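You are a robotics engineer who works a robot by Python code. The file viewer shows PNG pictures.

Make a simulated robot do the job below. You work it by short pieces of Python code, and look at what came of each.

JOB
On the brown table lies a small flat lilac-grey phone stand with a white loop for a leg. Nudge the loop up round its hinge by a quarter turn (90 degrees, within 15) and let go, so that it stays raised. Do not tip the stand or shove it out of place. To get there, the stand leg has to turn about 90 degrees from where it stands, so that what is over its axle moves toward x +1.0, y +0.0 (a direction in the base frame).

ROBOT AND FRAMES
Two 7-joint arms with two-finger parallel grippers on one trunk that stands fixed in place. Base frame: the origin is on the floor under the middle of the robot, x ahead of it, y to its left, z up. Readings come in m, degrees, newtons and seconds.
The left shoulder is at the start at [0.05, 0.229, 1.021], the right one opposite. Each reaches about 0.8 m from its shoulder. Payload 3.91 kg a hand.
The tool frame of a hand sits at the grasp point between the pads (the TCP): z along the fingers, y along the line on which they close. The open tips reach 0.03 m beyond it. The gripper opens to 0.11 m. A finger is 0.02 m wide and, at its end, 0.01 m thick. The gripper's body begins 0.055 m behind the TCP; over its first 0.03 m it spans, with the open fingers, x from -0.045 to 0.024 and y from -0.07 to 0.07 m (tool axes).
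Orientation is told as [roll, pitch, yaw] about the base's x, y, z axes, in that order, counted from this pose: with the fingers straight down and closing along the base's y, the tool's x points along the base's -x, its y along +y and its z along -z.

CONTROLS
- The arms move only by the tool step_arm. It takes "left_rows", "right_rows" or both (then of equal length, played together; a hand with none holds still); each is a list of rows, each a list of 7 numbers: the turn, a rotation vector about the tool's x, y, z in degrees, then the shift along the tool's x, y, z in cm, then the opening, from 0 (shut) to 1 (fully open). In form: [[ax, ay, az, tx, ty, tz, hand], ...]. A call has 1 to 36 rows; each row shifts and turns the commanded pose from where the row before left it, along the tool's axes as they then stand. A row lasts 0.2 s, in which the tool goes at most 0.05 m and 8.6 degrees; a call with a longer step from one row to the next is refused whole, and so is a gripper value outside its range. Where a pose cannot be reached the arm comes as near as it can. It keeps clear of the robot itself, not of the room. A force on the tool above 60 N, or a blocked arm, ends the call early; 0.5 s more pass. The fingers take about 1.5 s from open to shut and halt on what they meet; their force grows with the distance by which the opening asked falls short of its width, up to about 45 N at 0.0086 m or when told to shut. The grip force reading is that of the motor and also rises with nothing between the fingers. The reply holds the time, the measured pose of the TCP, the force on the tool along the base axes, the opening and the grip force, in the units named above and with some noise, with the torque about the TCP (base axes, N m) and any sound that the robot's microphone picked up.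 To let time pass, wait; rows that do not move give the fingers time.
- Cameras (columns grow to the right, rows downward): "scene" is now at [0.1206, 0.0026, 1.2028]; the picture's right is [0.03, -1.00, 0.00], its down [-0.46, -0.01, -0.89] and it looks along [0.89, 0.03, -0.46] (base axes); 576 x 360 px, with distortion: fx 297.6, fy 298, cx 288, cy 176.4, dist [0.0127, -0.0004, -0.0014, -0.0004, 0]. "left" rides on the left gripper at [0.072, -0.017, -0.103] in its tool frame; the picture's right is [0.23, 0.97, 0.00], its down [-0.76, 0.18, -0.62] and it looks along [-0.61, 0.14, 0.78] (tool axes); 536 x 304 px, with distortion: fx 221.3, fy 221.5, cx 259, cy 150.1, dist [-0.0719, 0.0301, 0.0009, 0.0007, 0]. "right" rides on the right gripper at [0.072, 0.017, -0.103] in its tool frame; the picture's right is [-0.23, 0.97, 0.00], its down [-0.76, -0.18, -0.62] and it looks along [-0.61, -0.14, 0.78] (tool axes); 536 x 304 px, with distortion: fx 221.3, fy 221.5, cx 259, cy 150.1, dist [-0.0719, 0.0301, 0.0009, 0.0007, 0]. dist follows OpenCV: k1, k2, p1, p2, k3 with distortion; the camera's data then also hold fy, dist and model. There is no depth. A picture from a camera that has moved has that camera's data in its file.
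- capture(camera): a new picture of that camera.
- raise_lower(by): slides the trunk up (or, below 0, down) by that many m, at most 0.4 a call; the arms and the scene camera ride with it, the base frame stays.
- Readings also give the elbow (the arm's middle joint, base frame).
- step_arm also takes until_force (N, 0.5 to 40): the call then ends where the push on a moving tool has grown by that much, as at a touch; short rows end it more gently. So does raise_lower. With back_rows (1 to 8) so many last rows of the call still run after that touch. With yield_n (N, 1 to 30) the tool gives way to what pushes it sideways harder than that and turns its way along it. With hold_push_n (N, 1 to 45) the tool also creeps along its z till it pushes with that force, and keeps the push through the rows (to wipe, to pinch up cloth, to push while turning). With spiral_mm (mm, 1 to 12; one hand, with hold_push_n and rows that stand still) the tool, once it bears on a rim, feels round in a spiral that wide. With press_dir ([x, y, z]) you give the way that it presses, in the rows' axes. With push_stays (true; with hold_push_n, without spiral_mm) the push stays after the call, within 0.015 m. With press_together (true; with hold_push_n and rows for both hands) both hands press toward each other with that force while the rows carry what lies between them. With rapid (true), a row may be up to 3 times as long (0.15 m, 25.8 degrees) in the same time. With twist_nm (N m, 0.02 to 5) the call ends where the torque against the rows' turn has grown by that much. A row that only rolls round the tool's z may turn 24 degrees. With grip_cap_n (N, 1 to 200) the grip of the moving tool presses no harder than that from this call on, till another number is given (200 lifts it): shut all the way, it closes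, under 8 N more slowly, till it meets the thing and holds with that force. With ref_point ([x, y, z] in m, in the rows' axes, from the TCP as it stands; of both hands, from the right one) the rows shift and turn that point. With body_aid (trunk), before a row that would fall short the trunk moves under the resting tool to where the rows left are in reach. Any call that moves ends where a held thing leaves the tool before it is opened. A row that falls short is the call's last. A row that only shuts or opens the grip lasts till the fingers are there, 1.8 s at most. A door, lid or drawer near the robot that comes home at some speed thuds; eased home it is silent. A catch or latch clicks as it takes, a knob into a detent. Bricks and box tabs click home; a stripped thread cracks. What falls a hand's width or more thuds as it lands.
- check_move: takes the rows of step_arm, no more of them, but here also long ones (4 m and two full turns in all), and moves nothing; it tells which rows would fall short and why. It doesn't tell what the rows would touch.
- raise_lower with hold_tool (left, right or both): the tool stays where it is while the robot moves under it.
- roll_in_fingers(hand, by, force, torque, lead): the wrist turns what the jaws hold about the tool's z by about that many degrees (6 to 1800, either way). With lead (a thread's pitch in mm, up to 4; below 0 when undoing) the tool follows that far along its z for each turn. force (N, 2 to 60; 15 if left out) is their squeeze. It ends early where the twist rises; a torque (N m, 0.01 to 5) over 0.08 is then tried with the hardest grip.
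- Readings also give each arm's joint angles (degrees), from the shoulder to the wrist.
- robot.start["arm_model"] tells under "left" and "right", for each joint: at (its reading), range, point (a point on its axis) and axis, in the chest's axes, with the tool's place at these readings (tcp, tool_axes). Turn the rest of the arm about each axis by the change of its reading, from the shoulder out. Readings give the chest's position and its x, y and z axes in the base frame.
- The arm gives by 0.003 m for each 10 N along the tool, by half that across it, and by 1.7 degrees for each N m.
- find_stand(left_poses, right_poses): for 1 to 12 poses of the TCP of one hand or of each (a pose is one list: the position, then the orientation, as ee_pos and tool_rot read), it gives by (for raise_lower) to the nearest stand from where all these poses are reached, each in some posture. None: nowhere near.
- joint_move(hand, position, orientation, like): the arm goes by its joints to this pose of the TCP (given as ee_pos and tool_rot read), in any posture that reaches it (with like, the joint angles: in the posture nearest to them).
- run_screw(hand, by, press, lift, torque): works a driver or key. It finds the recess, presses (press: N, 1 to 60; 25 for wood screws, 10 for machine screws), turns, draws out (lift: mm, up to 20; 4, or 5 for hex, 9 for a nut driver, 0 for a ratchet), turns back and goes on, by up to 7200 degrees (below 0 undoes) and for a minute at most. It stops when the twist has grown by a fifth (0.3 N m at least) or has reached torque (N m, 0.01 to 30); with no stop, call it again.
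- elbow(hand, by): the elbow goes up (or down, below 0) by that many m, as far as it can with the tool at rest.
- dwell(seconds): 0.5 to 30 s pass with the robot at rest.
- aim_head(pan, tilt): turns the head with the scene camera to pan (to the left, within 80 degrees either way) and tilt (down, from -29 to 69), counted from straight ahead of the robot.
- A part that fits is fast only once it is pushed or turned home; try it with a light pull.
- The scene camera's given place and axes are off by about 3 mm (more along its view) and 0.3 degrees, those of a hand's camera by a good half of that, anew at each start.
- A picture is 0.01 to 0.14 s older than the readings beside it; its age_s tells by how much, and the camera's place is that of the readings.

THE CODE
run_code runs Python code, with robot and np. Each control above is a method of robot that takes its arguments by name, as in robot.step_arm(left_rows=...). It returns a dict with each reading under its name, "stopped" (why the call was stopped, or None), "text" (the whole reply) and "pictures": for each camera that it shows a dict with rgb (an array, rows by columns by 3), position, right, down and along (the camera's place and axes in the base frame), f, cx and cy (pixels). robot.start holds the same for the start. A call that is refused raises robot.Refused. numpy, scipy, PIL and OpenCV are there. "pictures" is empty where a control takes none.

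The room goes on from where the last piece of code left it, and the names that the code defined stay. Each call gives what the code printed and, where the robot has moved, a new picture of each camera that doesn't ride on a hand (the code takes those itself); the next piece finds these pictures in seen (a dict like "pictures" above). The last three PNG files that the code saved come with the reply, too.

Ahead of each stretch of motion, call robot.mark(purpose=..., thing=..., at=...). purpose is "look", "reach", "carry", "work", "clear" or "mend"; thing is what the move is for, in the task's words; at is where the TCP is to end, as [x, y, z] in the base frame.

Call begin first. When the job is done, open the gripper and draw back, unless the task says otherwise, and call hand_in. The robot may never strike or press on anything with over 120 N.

Request:
begin()

```text
The code runs in /workdir/runs/start0.
time: 0.0
left_ee_pos: [0.5491, 0.182, 0.9398]
left_tool_rot: [0.0, 0.0, 0.0]
left_wrist_force: [0.8, 0.1, 0.1]
left_ft_torque: [0.02, -0.01, -0.02]
left_finger_gap: 0.1097
left_gripper_force: 0.1
left_joint angles: [85.2, 26.7, -60.0, 73.5, 77.0, -115.2, 42.8]
left_elbow: [0.3334, 0.3546, 1.0065]
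right_ee_pos: [0.5245, -0.2499, 0.9393]
right_tool_rot: [0.0, 0.0, 0.1]
right_wrist_force: [-1.3, 0.1, 1.3]
right_ft_torque: [-0.02, 0.01, -0.05]
right_finger_gap: 0.11
right_gripper_force: 0.1
right_joint angles: [86.9, 39.5, -64.4, 81.5, -96.3, 112.9, -139.8]
right_elbow: [0.3035, -0.4133, 1.0135]
trunk travel left (down, up): [-0.241, 0.262]
chest position: [0.0013, 0.0005, 1.0215]
chest axes: [[1.0, 0.0, 0.0], [0.0, 1.0, 0.0], [0.0, 0.0, 1.0]]
head pan, tilt: [1.7, 27.5]
at 0 s; pictures: scene
```

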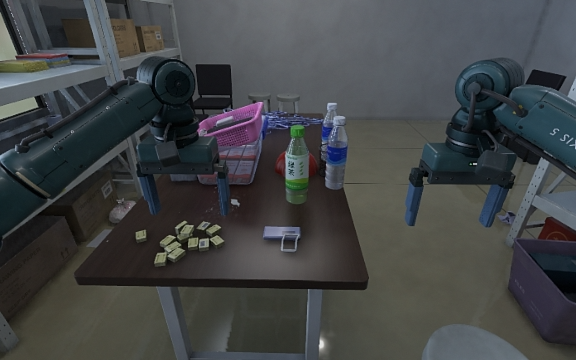

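```python
from PIL import Image
import cv2
print(robot.start.keys())
print(robot.start['arm_model'])
P={}
for c in ['scene','left','right']:
    r=robot.capture(camera=c)
    p=r['pictures'][c]; P[c]=p
    print(c,{k:v for k,v in p.items() if k!='rgb'})
im=Image.fromarray(P['scene']['rgb'])
im.crop((240,205,330,270)).resize((1080,780),Image.BICUBIC).save('a.png')
Image.fromarray(P['left']['rgb']).resize((1072,608),Image.BICUBIC).save('b.png')
Image.fromarray(P['right']['rgb']).resize((1072,608),Image.BICUBIC).save('c.png')
```

```text
dict_keys(['stopped', 'text', 'time', 'left_ee_pos', 'left_tool_rot', 'left_wrist_force', 'left_ft_torque', 'left_finger_gap', 'left_gripper_force', 'left_joint angles', 'left_elbow', 'right_ee_pos', 'right_tool_rot', 'right_wrist_force', 'right_ft_torque', 'right_finger_gap', 'right_gripper_force', 'right_joint angles', 'right_elbow', 'trunk travel left (down, up)', 'chest position', 'chest axes', 'head pan, tilt', 'pictures', 'arm_model'])
{'left': {'at': [85.17, 26.71, -60.0, 73.54, 77.03, -115.17, 42.77], 'range': [[-66.0, 170.0], [-23.0, 147.0], [-147.0, 147.0], [2.0, 144.0], [-164.0, 164.0], [-115.0, 115.0], [-172.0, 172.0]], 'point': [[0.05, 0.1646, 0.0], [0.05, 0.229, 0.0], [0.1328, 0.2708, -0.007], [0.3345, 0.3529, -0.014], [0.413, 0.3069, 0.0227], [0.5485, 0.1815, 0.1094], [0.5485, 0.1815, 0.0544]], 'axis': [[0.0, -1.0, 0.0], [0.0843, 0.0, 0.9964], [-0.8901, -0.4495, 0.0753], [0.151, -0.4466, -0.8819], [-0.6646, 0.6146, -0.425], [-0.6792, -0.7339, 0.0008], [0.0008, 0.0004, 1.0]], 'slides': [False, False, False, False, False, False, False], 'tcp': [0.5484, 0.1814, -0.0806], 'tool_axes': [[-1.0, 0.0002, 0.0008], [0.0002, 1.0, -0.0004], [-0.0008, -0.0004, -1.0]]}, 'right': {'at': [86.86, 39.52, -64.43, 81.53, -96.27, 112.89, -139.8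], 'range': [[-66.0, 170.0], [-23.0, 147.0], [-147.0, 147.0], [2.0, 144.0], [-164.0, 164.0], [-115.0, 115.0], [-172.0, 172.0]], 'point': [[0.05, -0.1646, 0.0], [0.05, -0.229, 0.0], [0.1216, -0.2882, -0.0039], [0.3007, -0.4124, -0.0051], [0.3817, -0.3699, 0.0302], [0.5253, -0.2486, 0.1096], [0.5253, -0.2486, 0.0546]], 'axis': [[0.0, -1.0, 0.0], [-0.0547, 0.0, -0.9985], [0.7702, -0.6363, -0.0422], [-0.2249, -0.3329, 0.9157], [0.7037, 0.5945, 0.389], [-0.6453, 0.7639, 0.0], [0.0001, 0.0, -1.0]], 'slides': [False, False, False, False, False, False, False], 'tcp': [0.5253, -0.2486, -0.0804], 'tool_axes': [[-1.0, 0.0001, -0.0001], [0.0001, 1.0, 0.0], [0.0001, 0.0, -1.0]]}}
scene {'position': array([0.1206, 0.0026, 1.2028]), 'right': array([ 0.029 , -0.9996,  0.    ]), 'down': array([-0.4615, -0.0134, -0.8871]), 'along': array([ 0.8867,  0.0258, -0.4617]), 'f': 297.6, 'cx': 288.0, 'cy': 176.4, 'fy': 298.0, 'dist': array([ 0.0127, -0.0004, -0.0014, -0.0004,  0.    ]), 'model': 'radial', 'age_s': 0.046}
left {'position': array([0.4769, 0.165 , 1.0438]), 'right': array([-0.2271,  0.9739, -0.0013]), 'down': array([0.7617, 0.1785, 0.6228]), 'along': array([ 0.6068,  0.1404, -0.7823]), 'f': 221.3, 'cx': 259.0, 'cy': 150.1, 'fy': 221.5, 'dist': array([-0.0719,  0.0301,  0.0009,  0.0007,  0.    ]), 'model': 'radial', 'age_s': 0.019}
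right {'position': array([ 0.4518, -0.2313,  1.0433]), 'right': array([2.274e-01, 9.738e-01, 4.000e-04]), 'down': array([ 0.7616, -0.1782,  0.6229]), 'along': array([ 0.6067, -0.1412, -0.7822]), 'f': 221.3, 'cx': 259.0, 'cy': 150.1, 'fy': 221.5, 'dist': array([-0.0719,  0.0301,  0.0009,  0.0007,  0.    ]), 'model': 'radial', 'age_s': 0.016}
at 0 s; pictures: a.png, b.png, c.png
```

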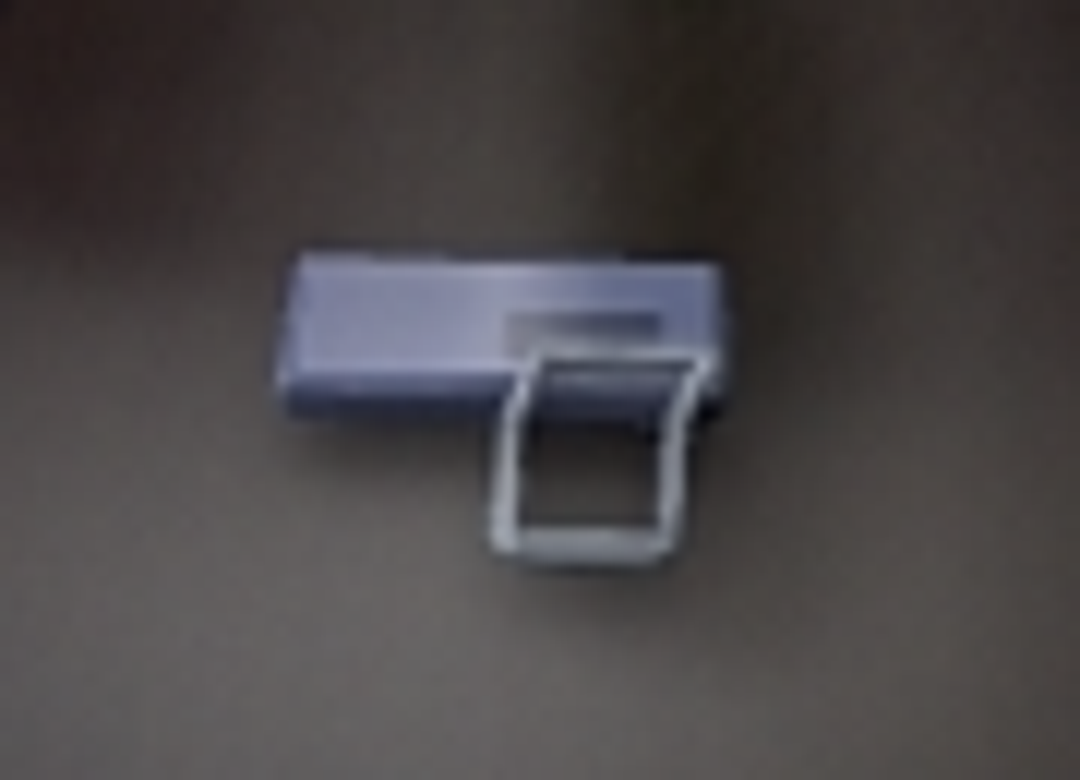

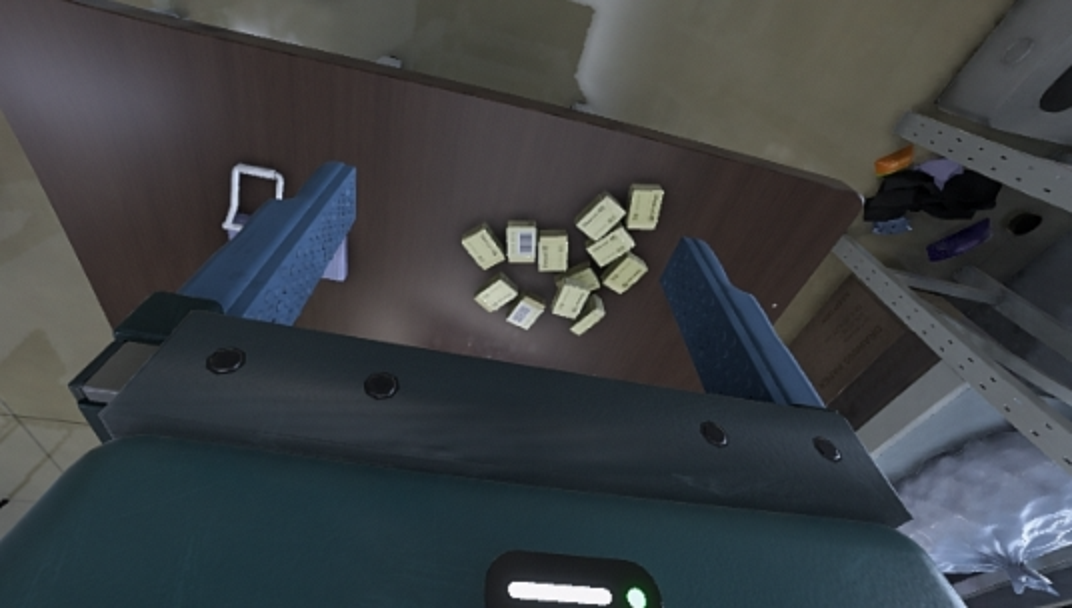

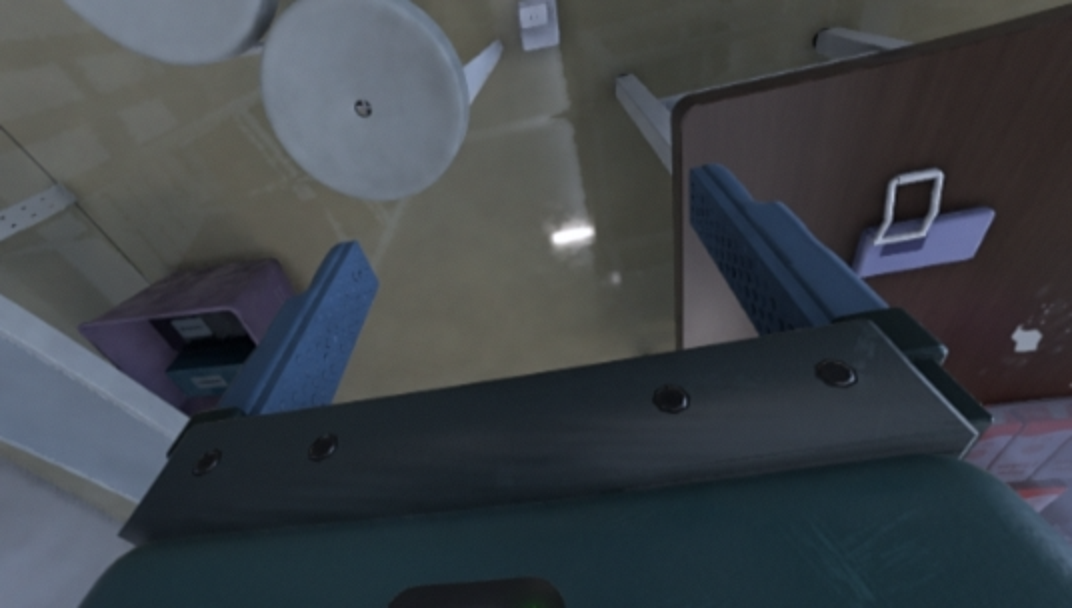

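```python
def avg(c,n=8):
    a=[];
    for i in range(n):
        p=robot.capture(camera=c)['pictures'][c]; a.append(p['rgb'].astype(float))
    p=dict(p); p['rgb']=np.mean(a,0).round().astype(np.uint8); return p
def zoom(p,box,s,name,grid=10,gam=1.0,pts=None):
    from PIL import ImageDraw
    a=(255*(p['rgb']/255.)**gam).astype(np.uint8)
    x0,y0,x1,y1=box
    im=Image.fromarray(a).crop(box).resize(((x1-x0)*s,(y1-y0)*s),Image.BICUBIC)
    d=ImageDraw.Draw(im)
    if grid:
        for x in range(-(-x0//grid)*grid,x1,grid):
            X=(x-x0+.5)*s; d.line([X,0,X,12],fill='yellow'); d.text((X+2,12),str(x),fill='yellow')
            for y in range(-(-y0//grid)*grid,y1,grid):
                Y=(y-y0+.5)*s; d.ellipse([X-1,Y-1,X+1,Y+1],fill='yellow')
        for y in range(-(-y0//grid)*grid,y1,grid):
            Y=(y-y0+.5)*s; d.text((2,Y-5),str(y),fill='yellow')
    if pts is not None:
        for (u,v) in pts:
            X=(u-x0+.5)*s;Y=(v-y0+.5)*s; d.ellipse([X-3,Y-3,X+3,Y+3],outline='red')
    im.save(name)
for c in P: P[c]=avg(c)
zoom(P['scene'],(255,215,315,260),18,'a.png',5)
zoom(P['left'],(100,70,190,150),12,'b.png',5)
zoom(P['right'],(415,75,505,145),12,'c.png',5)
```

```text
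at 0 s; pictures: a.png, b.png, c.png
```

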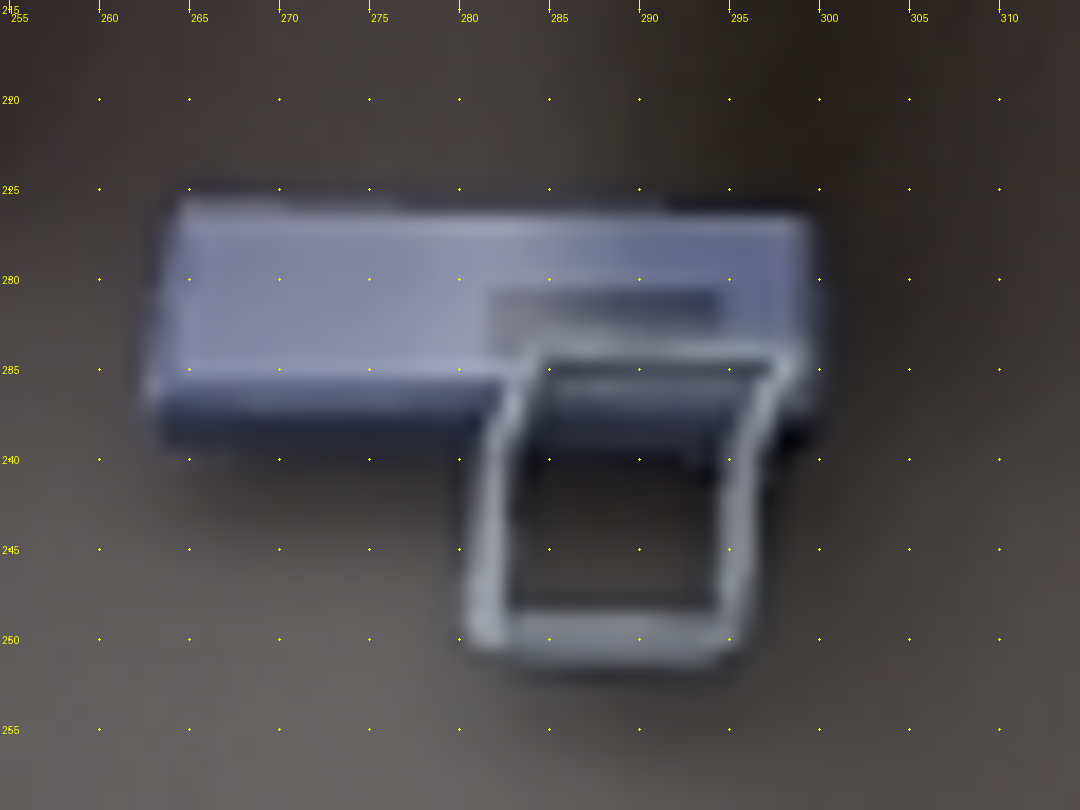

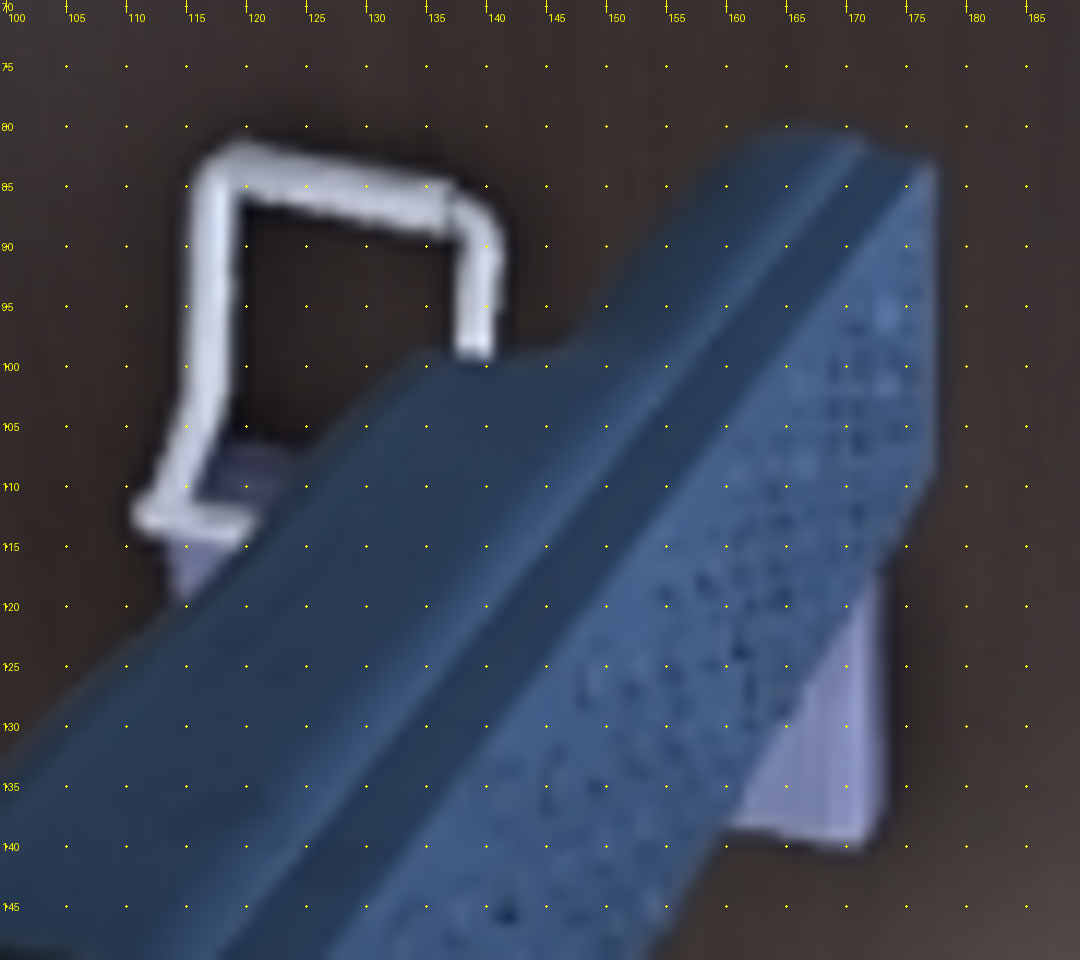

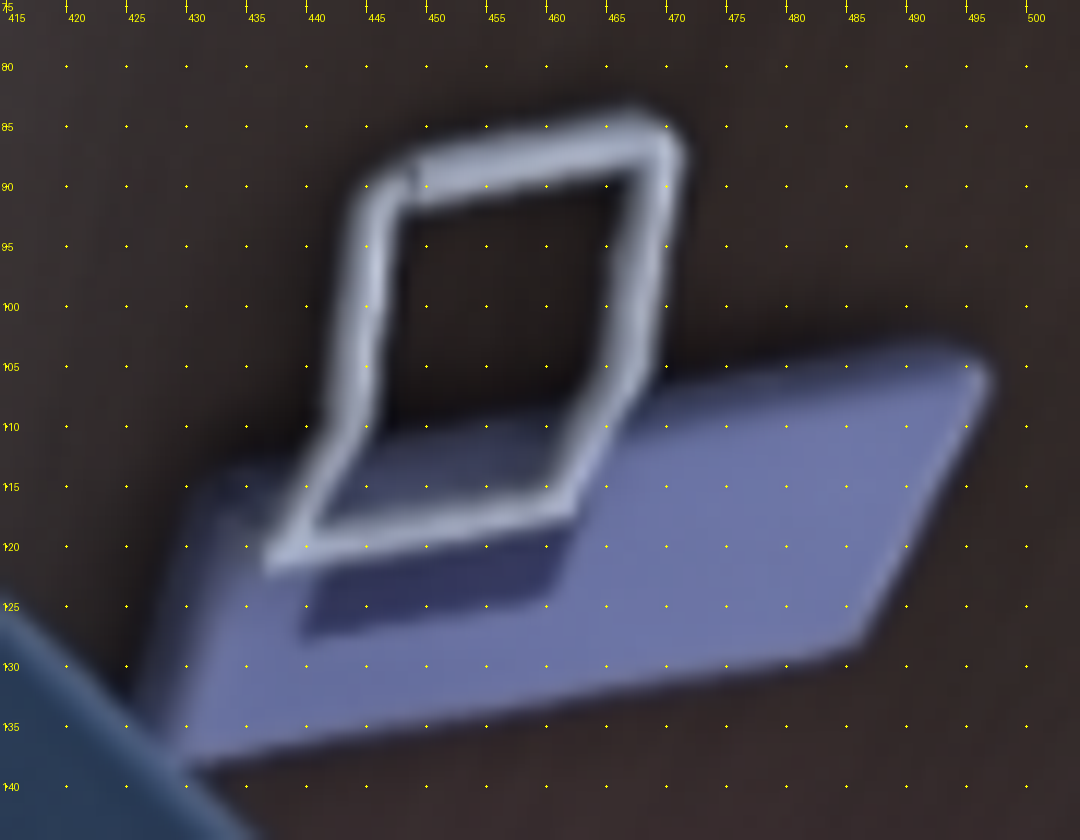

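```python
np.set_printoptions(precision=4,suppress=True)
def K(p): return np.array([[p['f'],0,p['cx']],[0,p['fy'],p['cy']],[0,0,1.]])
def ray(p,uv):
    n=cv2.undistortPoints(np.array([[uv]],float),K(p),np.array(p['dist'],float))[0,0]
    d=n[0]*p['right']+n[1]*p['down']+p['along']; return np.array(p['position']),d/np.linalg.norm(d)
def proj(p,X):
    X=np.atleast_2d(X)-p['position']; c=np.c_[X@p['right'],X@p['down'],X@p['along']]
    return cv2.projectPoints(c,np.zeros(3),np.zeros(3),K(p),np.array(p['dist'],float))[0][:,0]
def tri(obs):
    A=np.zeros((3,3));b=np.zeros(3)
    for p,uv in obs:
        o,d=ray(p,uv);M=np.eye(3)-np.outer(d,d);A+=M;b+=M@o
    X=np.linalg.solve(A,b); return X,[np.round(proj(p,X)[0]-uv,1).tolist() for p,uv in obs]
def onz(p,uv,z):
    o,d=ray(p,uv); return o+d*(z-o[2])/d[2]
S,L,R=P['scene'],P['left'],P['right']
F={'tip-':[(S,(295,250)),(L,(117.5,84)),(R,(446,90.5))],
'tip+':[(S,(281.3,249.7)),(L,(139.5,88)),(R,(469.3,85.7))],
'h-':[(S,(298,234)),(L,(113.5,112.5)),(R,(439,120.5))],
'h+':[(S,(284.2,234)),(R,(461.5,117))],
'bend-':[(S,(295.8,239.5)),(L,(116.7,102.5)),(R,(443.7,110))],
'bend+':[(S,(282,239)),(R,(467,106))],
'far+':[(S,(264.3,225.6)),(L,(171.5,140)),(R,(486,128.5))],
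'far-':[(S,(299.3,226.3)),(R,(429,138.5))],
'near+':[(S,(263,235.5)),(R,(496.5,106))],
'dark far-':[(S,(294.5,230.5)),(R,(439.5,128))],
'dark far+':[(S,(281.5,230.5)),(R,(460.5,124.3))],
}
for k,o in F.items(): print(k,*tri(o))
zoom(S,(60,180,380,300),4,'a.png',10,0.7)
zoom(L,(220,70,440,180),5,'b.png',10,0.7)
zoom(R,(320,0,536,200),5,'c.png',10,0.7)
```

```text
tip- [0.6313 0.0005 0.754 ] [[0.6, -0.3], [1.0, -0.4], [0.5, 0.1]]
tip+ [0.6307 0.0307 0.7543] [[0.7, -0.2], [1.0, -0.3], [0.6, 0.1]]
h- [ 0.6725 -0.0059  0.7658] [[0.5, -0.2], [0.7, 0.1], [0.4, -0.3]]
h+ [0.6757 0.0278 0.7626] [[-0.1, -0.3], [-0.3, -0.4]]
bend- [ 0.6573 -0.0009  0.762 ] [[0.5, -0.2], [0.7, 0.2], [0.4, -0.5]]
bend+ [0.6597 0.0321 0.7603] [[-0.1, -0.1], [-0.1, -0.1]]
far+ [0.7088 0.0761 0.7605] [[0.6, -0.1], [0.7, 0.3], [0.5, -0.5]]
far- [ 0.7116 -0.0078  0.7584] [[-0.1, -0.2], [-0.1, -0.3]]
near+ [0.6716 0.0769 0.7588] [[0.1, 0.3], [0.4, 0.3]]
dark far- [0.6933 0.0037 0.759 ] [[-0.0, -0.0], [-0.0, -0.1]]
dark far+ [0.6935 0.035  0.7585] [[-0.1, -0.1], [-0.1, -0.2]]
at 0 s; pictures: a.png, b.png, c.png
```

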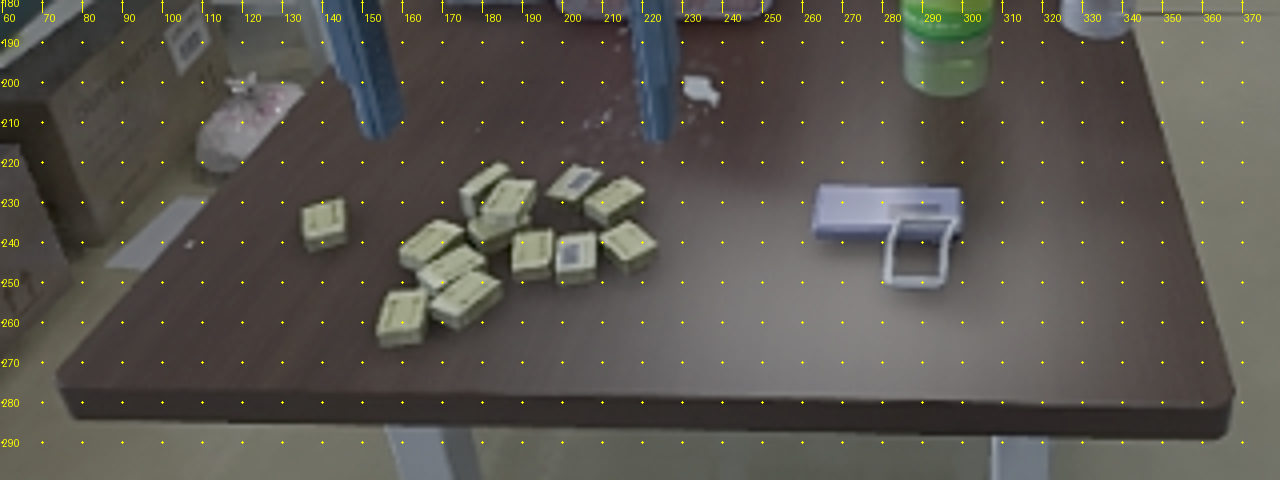

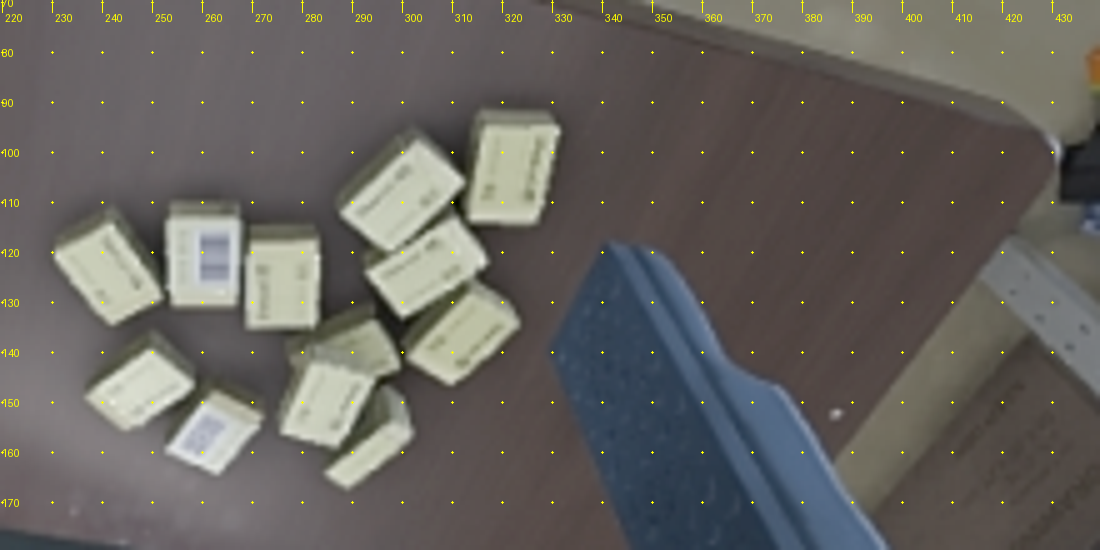

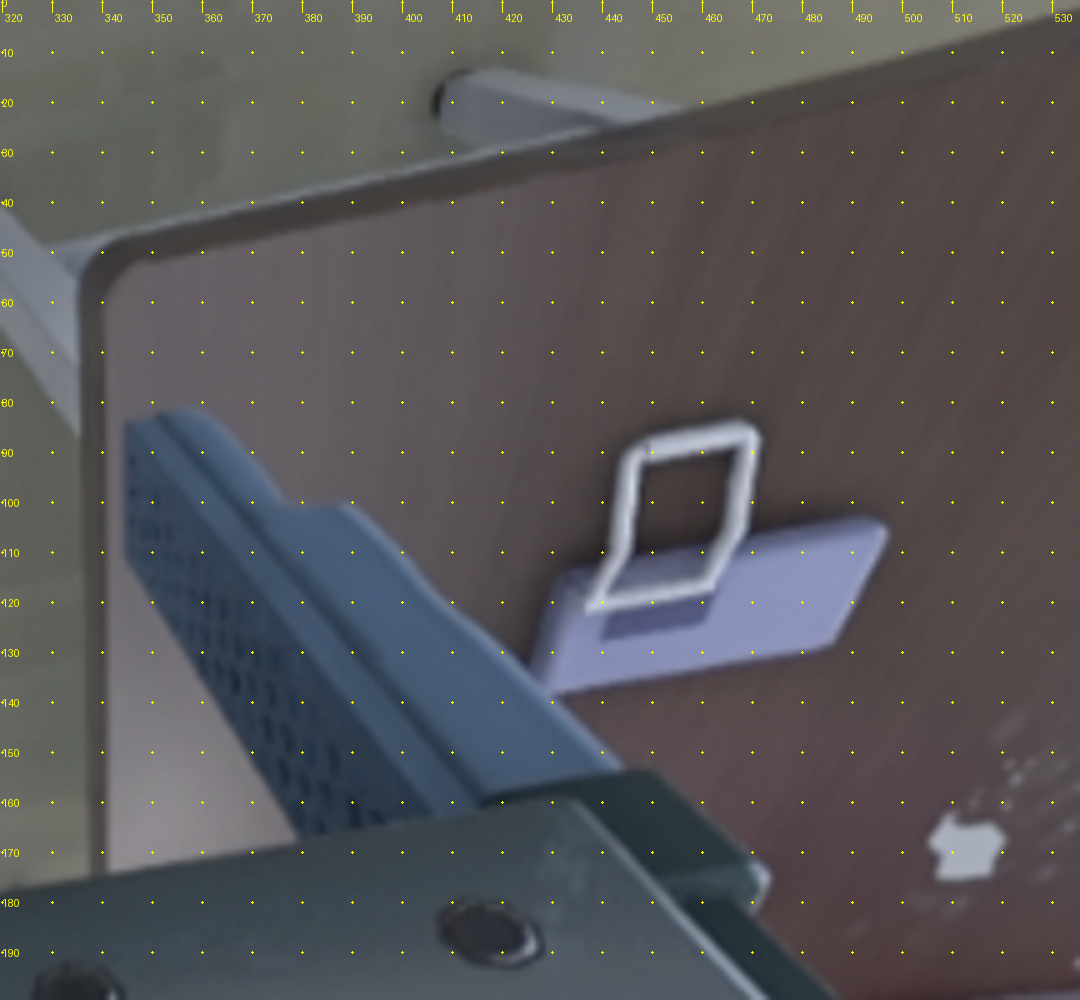

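```python
print('speck',*tri([(S,(106.7,240.5)),(L,(386.8,152.2))]))
# front edge of table
for z in [0.74,0.745,0.75,0.755]:
    print(z,'S',[onz(S,uv,z)[:2] for uv in [(100,276.7),(220,278.7),(350,281)]],'R',[onz(R,uv,z)[:2] for uv in [(360,49.5),(440,33),(520,13)]],'L',[onz(L,uv,z)[:2] for uv in [(340,77.5),(400,91)]])
    print('  right edge S',[onz(S,uv,z)[:2] for uv in [(366,272),(354,227),(346,197)]],'R',[onz(R,uv,z)[:2] for uv in [(340,70),(340.5,160)]])
for n,uv in [('green',(296,203)),('blue',(334,189)),('ball',(300,178)),('box',(222,241))]: print(n,onz(S,uv,0.75))
print('base bottom near', onz(S,(270,239.3),0.75), onz(R,(480,104.8),0.75),onz(L,(121,106.2),0.75))
```

```text
speck [0.6638 0.4449 0.742 ] [[0.6, 0.3], [0.8, 0.4]]
0.74 S [array([0.5557, 0.3982]), array([0.5567, 0.1532]), array([ 0.5581, -0.1094])] R [array([ 0.553 , -0.1188]), array([ 0.554 , -0.0191]), array([0.5536, 0.0652])] L [array([0.5592, 0.3009]), array([0.556 , 0.3972])]
  right edge S [array([ 0.5835, -0.1464]), array([ 0.7363, -0.1471]), array([ 0.8819, -0.1477])] R [array([ 0.575 , -0.1452]), array([ 0.7436, -0.1458])]
0.745 S [array([0.551 , 0.3939]), array([0.5519, 0.1515]), array([ 0.5534, -0.1082])] R [array([ 0.5513, -0.1207]), array([ 0.5524, -0.0226]), array([0.5519, 0.0603])] L [array([0.5579, 0.2987]), array([0.5547, 0.3934])]
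  right edge S [array([ 0.5785, -0.1448]), array([ 0.7297, -0.1455]), array([ 0.8737, -0.1461])] R [array([ 0.573 , -0.1466]), array([ 0.7388, -0.1472])]
0.75 S [array([0.5463, 0.3896]), array([0.5472, 0.1499]), array([ 0.5487, -0.107 ])] R [array([ 0.5496, -0.1225]), array([ 0.5507, -0.0261]), array([0.5502, 0.0555])] L [array([0.5565, 0.2964]), array([0.5534, 0.3896])]
  right edge S [array([ 0.5735, -0.1432]), array([ 0.723 , -0.1439]), array([ 0.8654, -0.1445])] R [array([ 0.5709, -0.1481]), array([ 0.734 , -0.1486])]
0.755 S [array([0.5416, 0.3853]), array([0.5425, 0.1483]), array([ 0.544 , -0.1057])] R [array([ 0.548 , -0.1244]), array([ 0.549 , -0.0296]), array([0.5486, 0.0506])] L [array([0.5552, 0.2942]), array([0.5521, 0.3857])]
  right edge S [array([ 0.5685, -0.1416]), array([ 0.7164, -0.1423]), array([ 0.8572, -0.1429])] R [array([ 0.5689, -0.1495]), array([ 0.7292, -0.15  ])]
green [0.829  0.0007 0.75  ]
blue [ 0.9112 -0.1146  0.75  ]
ball [ 0.9801 -0.0116  0.75  ]
box [0.6608 0.1718 0.75  ]
base bottom near [0.67   0.0608 0.75  ] [0.6697 0.0606 0.75  ] [ 0.6699 -0.0034  0.75  ]
at 0 s; pictures: none, as the robot has not moved
```

```python
from scipy.spatial.transform import Rotation as Rot, Slerp
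R0=np.diag([-1.,1,-1])
def Rm(rpy): return Rot.from_euler('xyz',rpy,degrees=True).as_matrix()@R0
def rpy(M): return Rot.from_matrix(M@R0.T).as_euler('xyz',degrees=True)
st=robot.start
def pose(r,h): return np.array(r[h+'_ee_pos']),Rm(r[h+'_tool_rot'])
pr,Mr=pose(st,'right'); pl,Ml=pose(st,'left')
print('blob',*tri([(S,(234.6,201.8)),(R,(512.7,169.3))]))
pts=[pr+Mr@np.array([sx*0.01,sy*y,z]) for sx in(1,-1) for sy in (1,-1) for y in (0.055,0.065) for z in (0.03,0.0)]
uv=proj(R,np.array(pts))
zoom(R,(325,65,425,175),8,'a.png',10,0.6,uv)
zoom(R,(110,105,210,215),8,'b.png',10,0.6,uv)
def rows_from(p,M,poses):
    rows=[]
    for q,N,g in poses:
        rv=Rot.from_matrix(M.T@N).as_rotvec(degrees=True); t=M.T@(q-p)*100
        rows.append([*map(float,rv),*map(float,t),float(g)]); p,M=q,N
    return rows
for yaw,tilt in [(-45,40),(-50,42),(-55,45)]:
    ML=Rm([0,-tilt,yaw]); cL=np.array([0.691,0.060,0.76]); tL=cL-ML@np.array([0.01,-0.059,0.03])
    th=40; MR=Rm([0,-(90-th),0]); cR=np.array([0.638,0.0155,0.7515]); tR=cR-MR@np.array([0.01,0,0.03])
    print(yaw,tilt,tL,tR,'wrist',np.linalg.norm(tL-0.19*ML[:,2]-[0.05,0.229,1.0215]))
    lp=[(tL+[0,0,.015],ML,1),(tL,ML,1),(tL,ML,1),(tL,ML,1)]
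    rp=[(tR+[-.015,0,.02],MR,.5),(tR,MR,.3),(tR+[0.003,0,.027],MR,.3),(tR+[0.03,0,.046],MR,.3)]
    print(robot.check_move(left_rows=rows_from(pl,Ml,lp),right_rows=rows_from(pr,Mr,rp))['text'])
```

```text
blob [0.8345 0.1755 0.7483] [[-0.1, -0.3], [-0.3, -0.4]]
-45 40 [0.7245 0.1099 0.7894] [0.6214 0.0155 0.7784] wrist 0.595373675257412
every row is in reach
-50 42 [0.7281 0.1076 0.789 ] [0.6214 0.0155 0.7784] wrist 0.6037776943201684
every row is in reach
-55 45 [0.7312 0.1054 0.7883] [0.6214 0.0155 0.7784] wrist 0.6123433227416284
every row is in reach
at 0 s; pictures: scene, a.png, b.png
```

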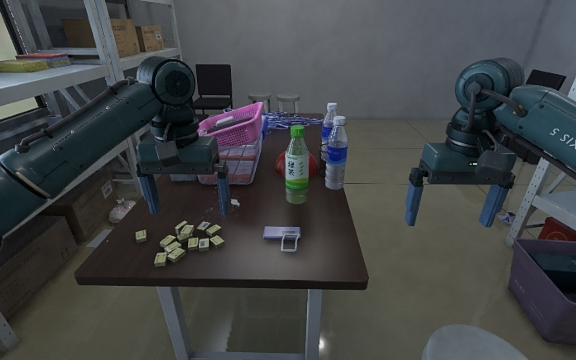

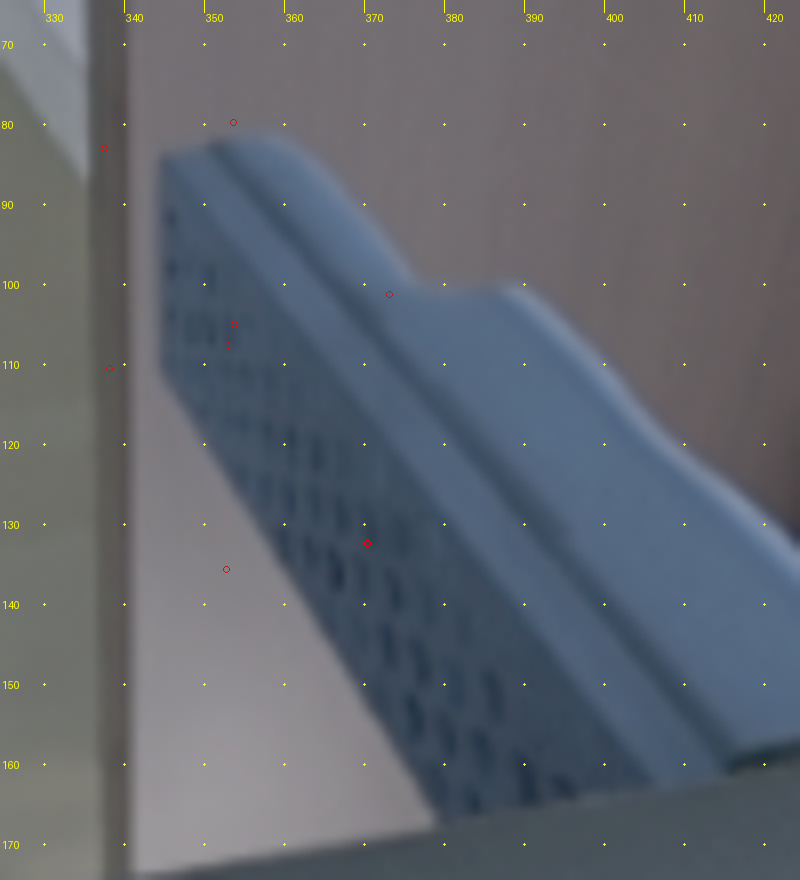

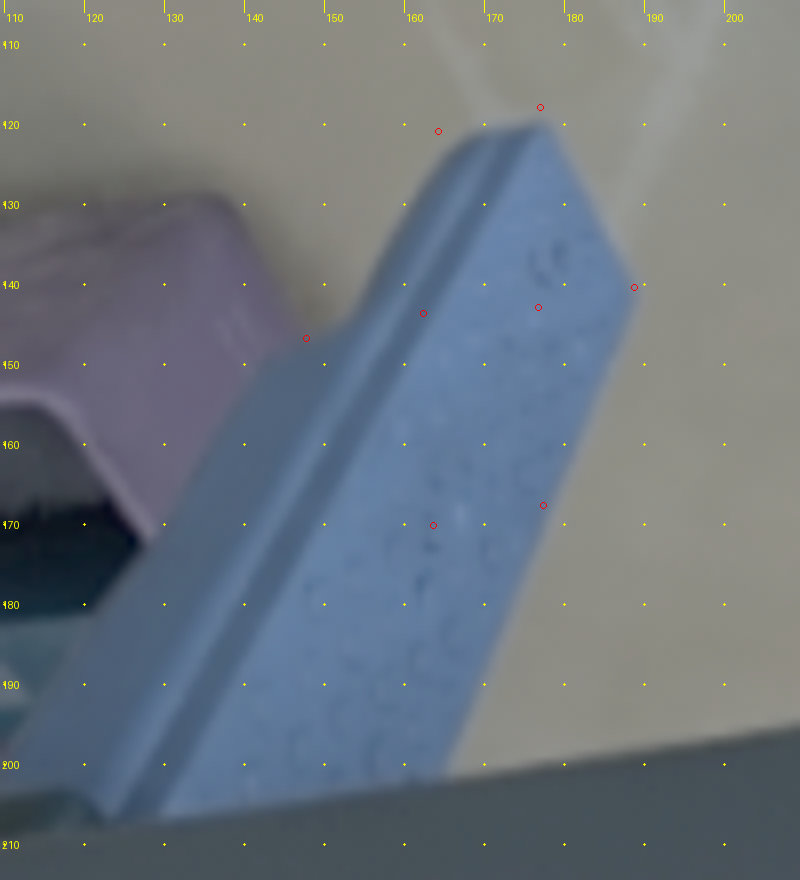

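```python
def box(p,M,x,y,z): return np.array([p+M@np.array([a,b,c]) for a in x for b in y for c in z])
zoom(S,(395,50,545,235),5,'a.png',0,0.55,proj(S,box(pr,Mr,(-.045,.024),(-.07,.07),(-.055,-.085))))
zoom(S,(115,50,265,235),5,'b.png',0,0.55,proj(S,box(pl,Ml,(-.045,.024),(-.07,.07),(-.055,-.085))))
print(robot.check_move(right_rows=[[0,30,0,0,0,5,1]]))
```

```text
{'stopped': None, 'text': 'every row is in reach', 'every row is in reach': '', 'pictures': {}}
at 0 s; pictures: scene, a.png, b.png
```

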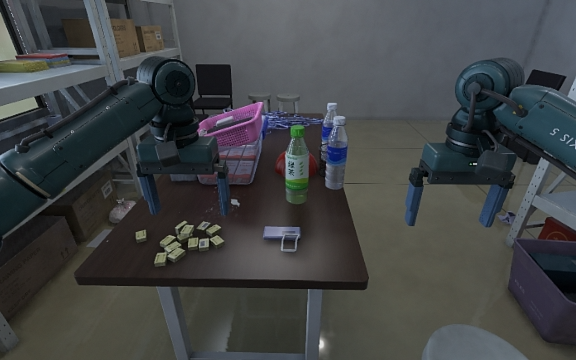

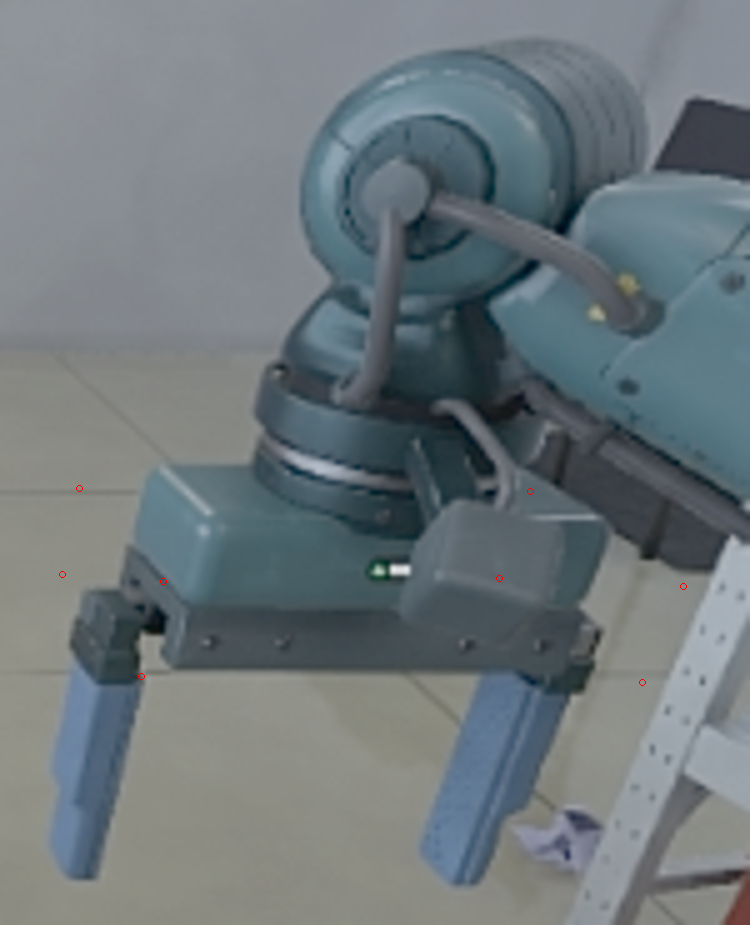

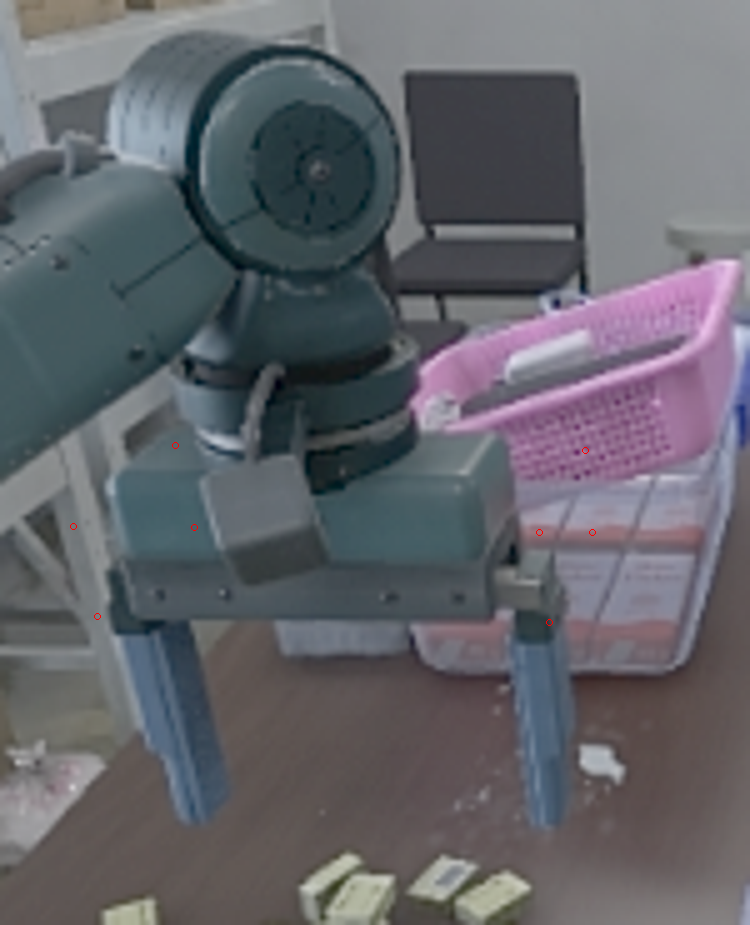

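```python
def ease(s): return s*s*(3-2*s)
def path(p,M,g,q,N,h,n,bulge=np.zeros(3)):
    sl=Slerp([0,1],Rot.from_matrix([M,N])); out=[]
    for i in range(1,n+1):
        s=ease(i/n); out.append((p+(q-p)*s+4*s*(1-s)*np.array(bulge),sl(s).as_matrix(),g+(h-g)*s))
    return out
ML=Rm([0,-42,-45]); cL=np.array([0.691,0.060,0.76]); oL=np.array([0.01,-0.059,0.028]); tL=cL-ML@oL
MR=Rm([0,-52,0]); cR=np.array([0.638,0.0160,0.7515]); oR=np.array([0.01,0,0.028]); tR=cR-MR@oR
lp=path(pl,Ml,1,tL+[0,0,.022],ML,1,16,[0,0,.025])
rp=path(pr,Mr,1,tR+[-.018,0,.022],MR,.48,16,[-.01,0.02,.02])
lr=rows_from(pl,Ml,lp); rr=rows_from(pr,Mr,rp)
def play(p,M,rows,after):
    for r in rows:
        N=M@Rot.from_rotvec(r[:3],degrees=True).as_matrix(); p=p+(N if after else M)@np.array(r[3:6])/100; M=N
    return p
print(play(pl,Ml,lr,0),play(pl,Ml,lr,1),play(pr,Mr,rr,0),play(pr,Mr,rr,1))
ck=robot.check_move(left_rows=lr,right_rows=rr)['text']; print(ck)
if ck.startswith('every'):
    robot.mark(purpose='reach',thing='phone stand and its white loop',at=[float(x) for x in rp[-1][0]])
    r=robot.step_arm(left_rows=lr,right_rows=rr); print(r['text'])
    cmd={'left':lp[-1],'right':rp[-1]}
    L1=avg('left',5);R1=avg('right',5)
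    zoom(L1,(0,0,536,304),2,'a.png',20,0.7); zoom(R1,(0,0,536,304),2,'b.png',20,0.7)
```

```text
[0.7247 0.1097 0.8095] [0.7268 0.0971 0.8204] [0.6041 0.016  0.7986] [0.6135 0.016  0.8044]
every row is in reach
time: 3.6
left_ee_pos: [0.7252, 0.1079, 0.8087]
left_tool_rot: [0.0, -41.8, -45.0]
left_wrist_force: [0.4, -0.8, -0.4]
left_ft_torque: [-0.01, -0.01, 0.0]
left_finger_gap: 0.1097
left_gripper_force: 0.1
left_joint angles: [74.3, 13.5, -61.6, 38.1, 81.5, -55.0, -31.0]
left_elbow: [0.3473, 0.2834, 0.9483]
right_ee_pos: [0.6045, 0.0171, 0.7993]
right_tool_rot: [0.2, -52.0, -0.3]
right_wrist_force: [0.3, 0.6, 0.6]
right_ft_torque: [0.01, -0.03, 0.03]
right_finger_gap: 0.0522
right_gripper_force: 0.0
right_joint angles: [77.5, 9.8, -92.4, 82.3, -153.7, 73.4, -95.3]
right_elbow: [0.3498, -0.2626, 0.9532]
left joints allow a turn about the tool's z of: [140.0, -200.0]
right joints allow a turn about the tool's z of: [280.0, -110.0]
trunk travel left (down, up): [-0.241, 0.262]
chest position: [0.0014, 0.0005, 1.0211]
chest axes: [[1.0, 0.0, -0.0001], [0.0, 1.0, 0.0], [0.0001, 0.0, 1.0]]
head pan, tilt: [1.7, 27.5]
at 4 s; pictures: scene, a.png, b.png
```

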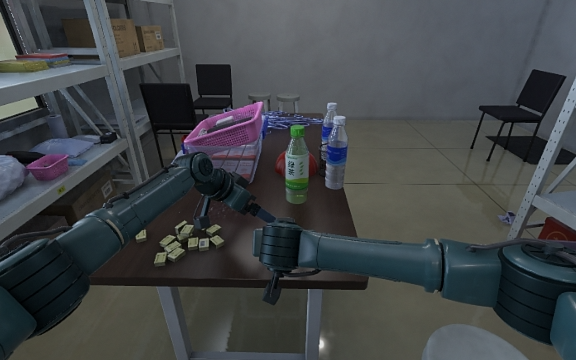

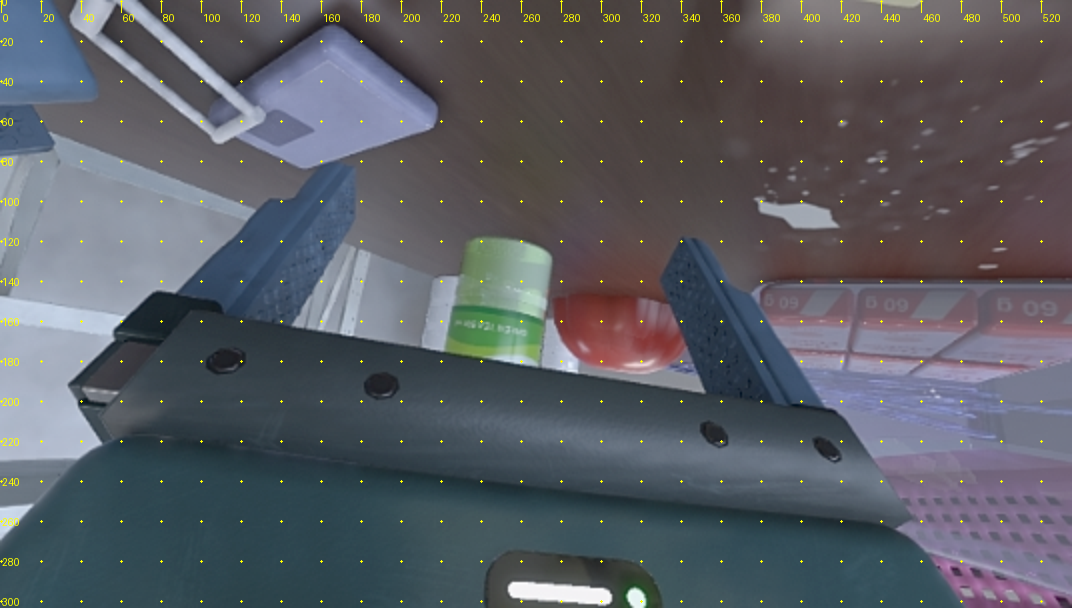

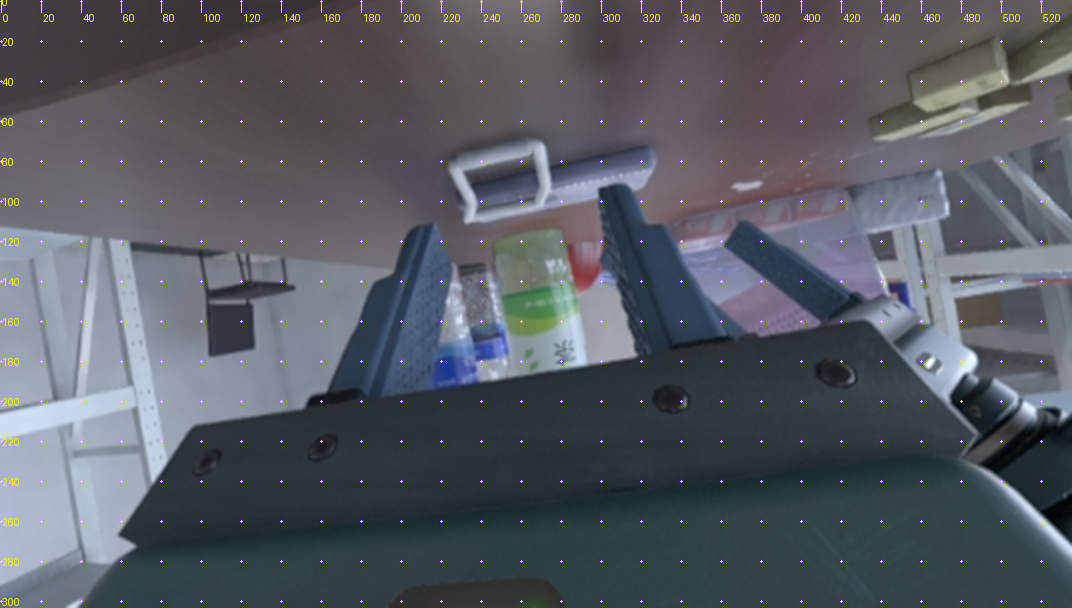

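```python
zoom(L1,(20,0,160,95),8,'a.png',10,0.9); zoom(R1,(205,60,335,130),9,'b.png',10,0.9); zoom(L1,(95,0,235,110),8,'c.png',10,0.9)
r1=r
```

```text
at 4 s; pictures: a.png, b.png, c.png
```

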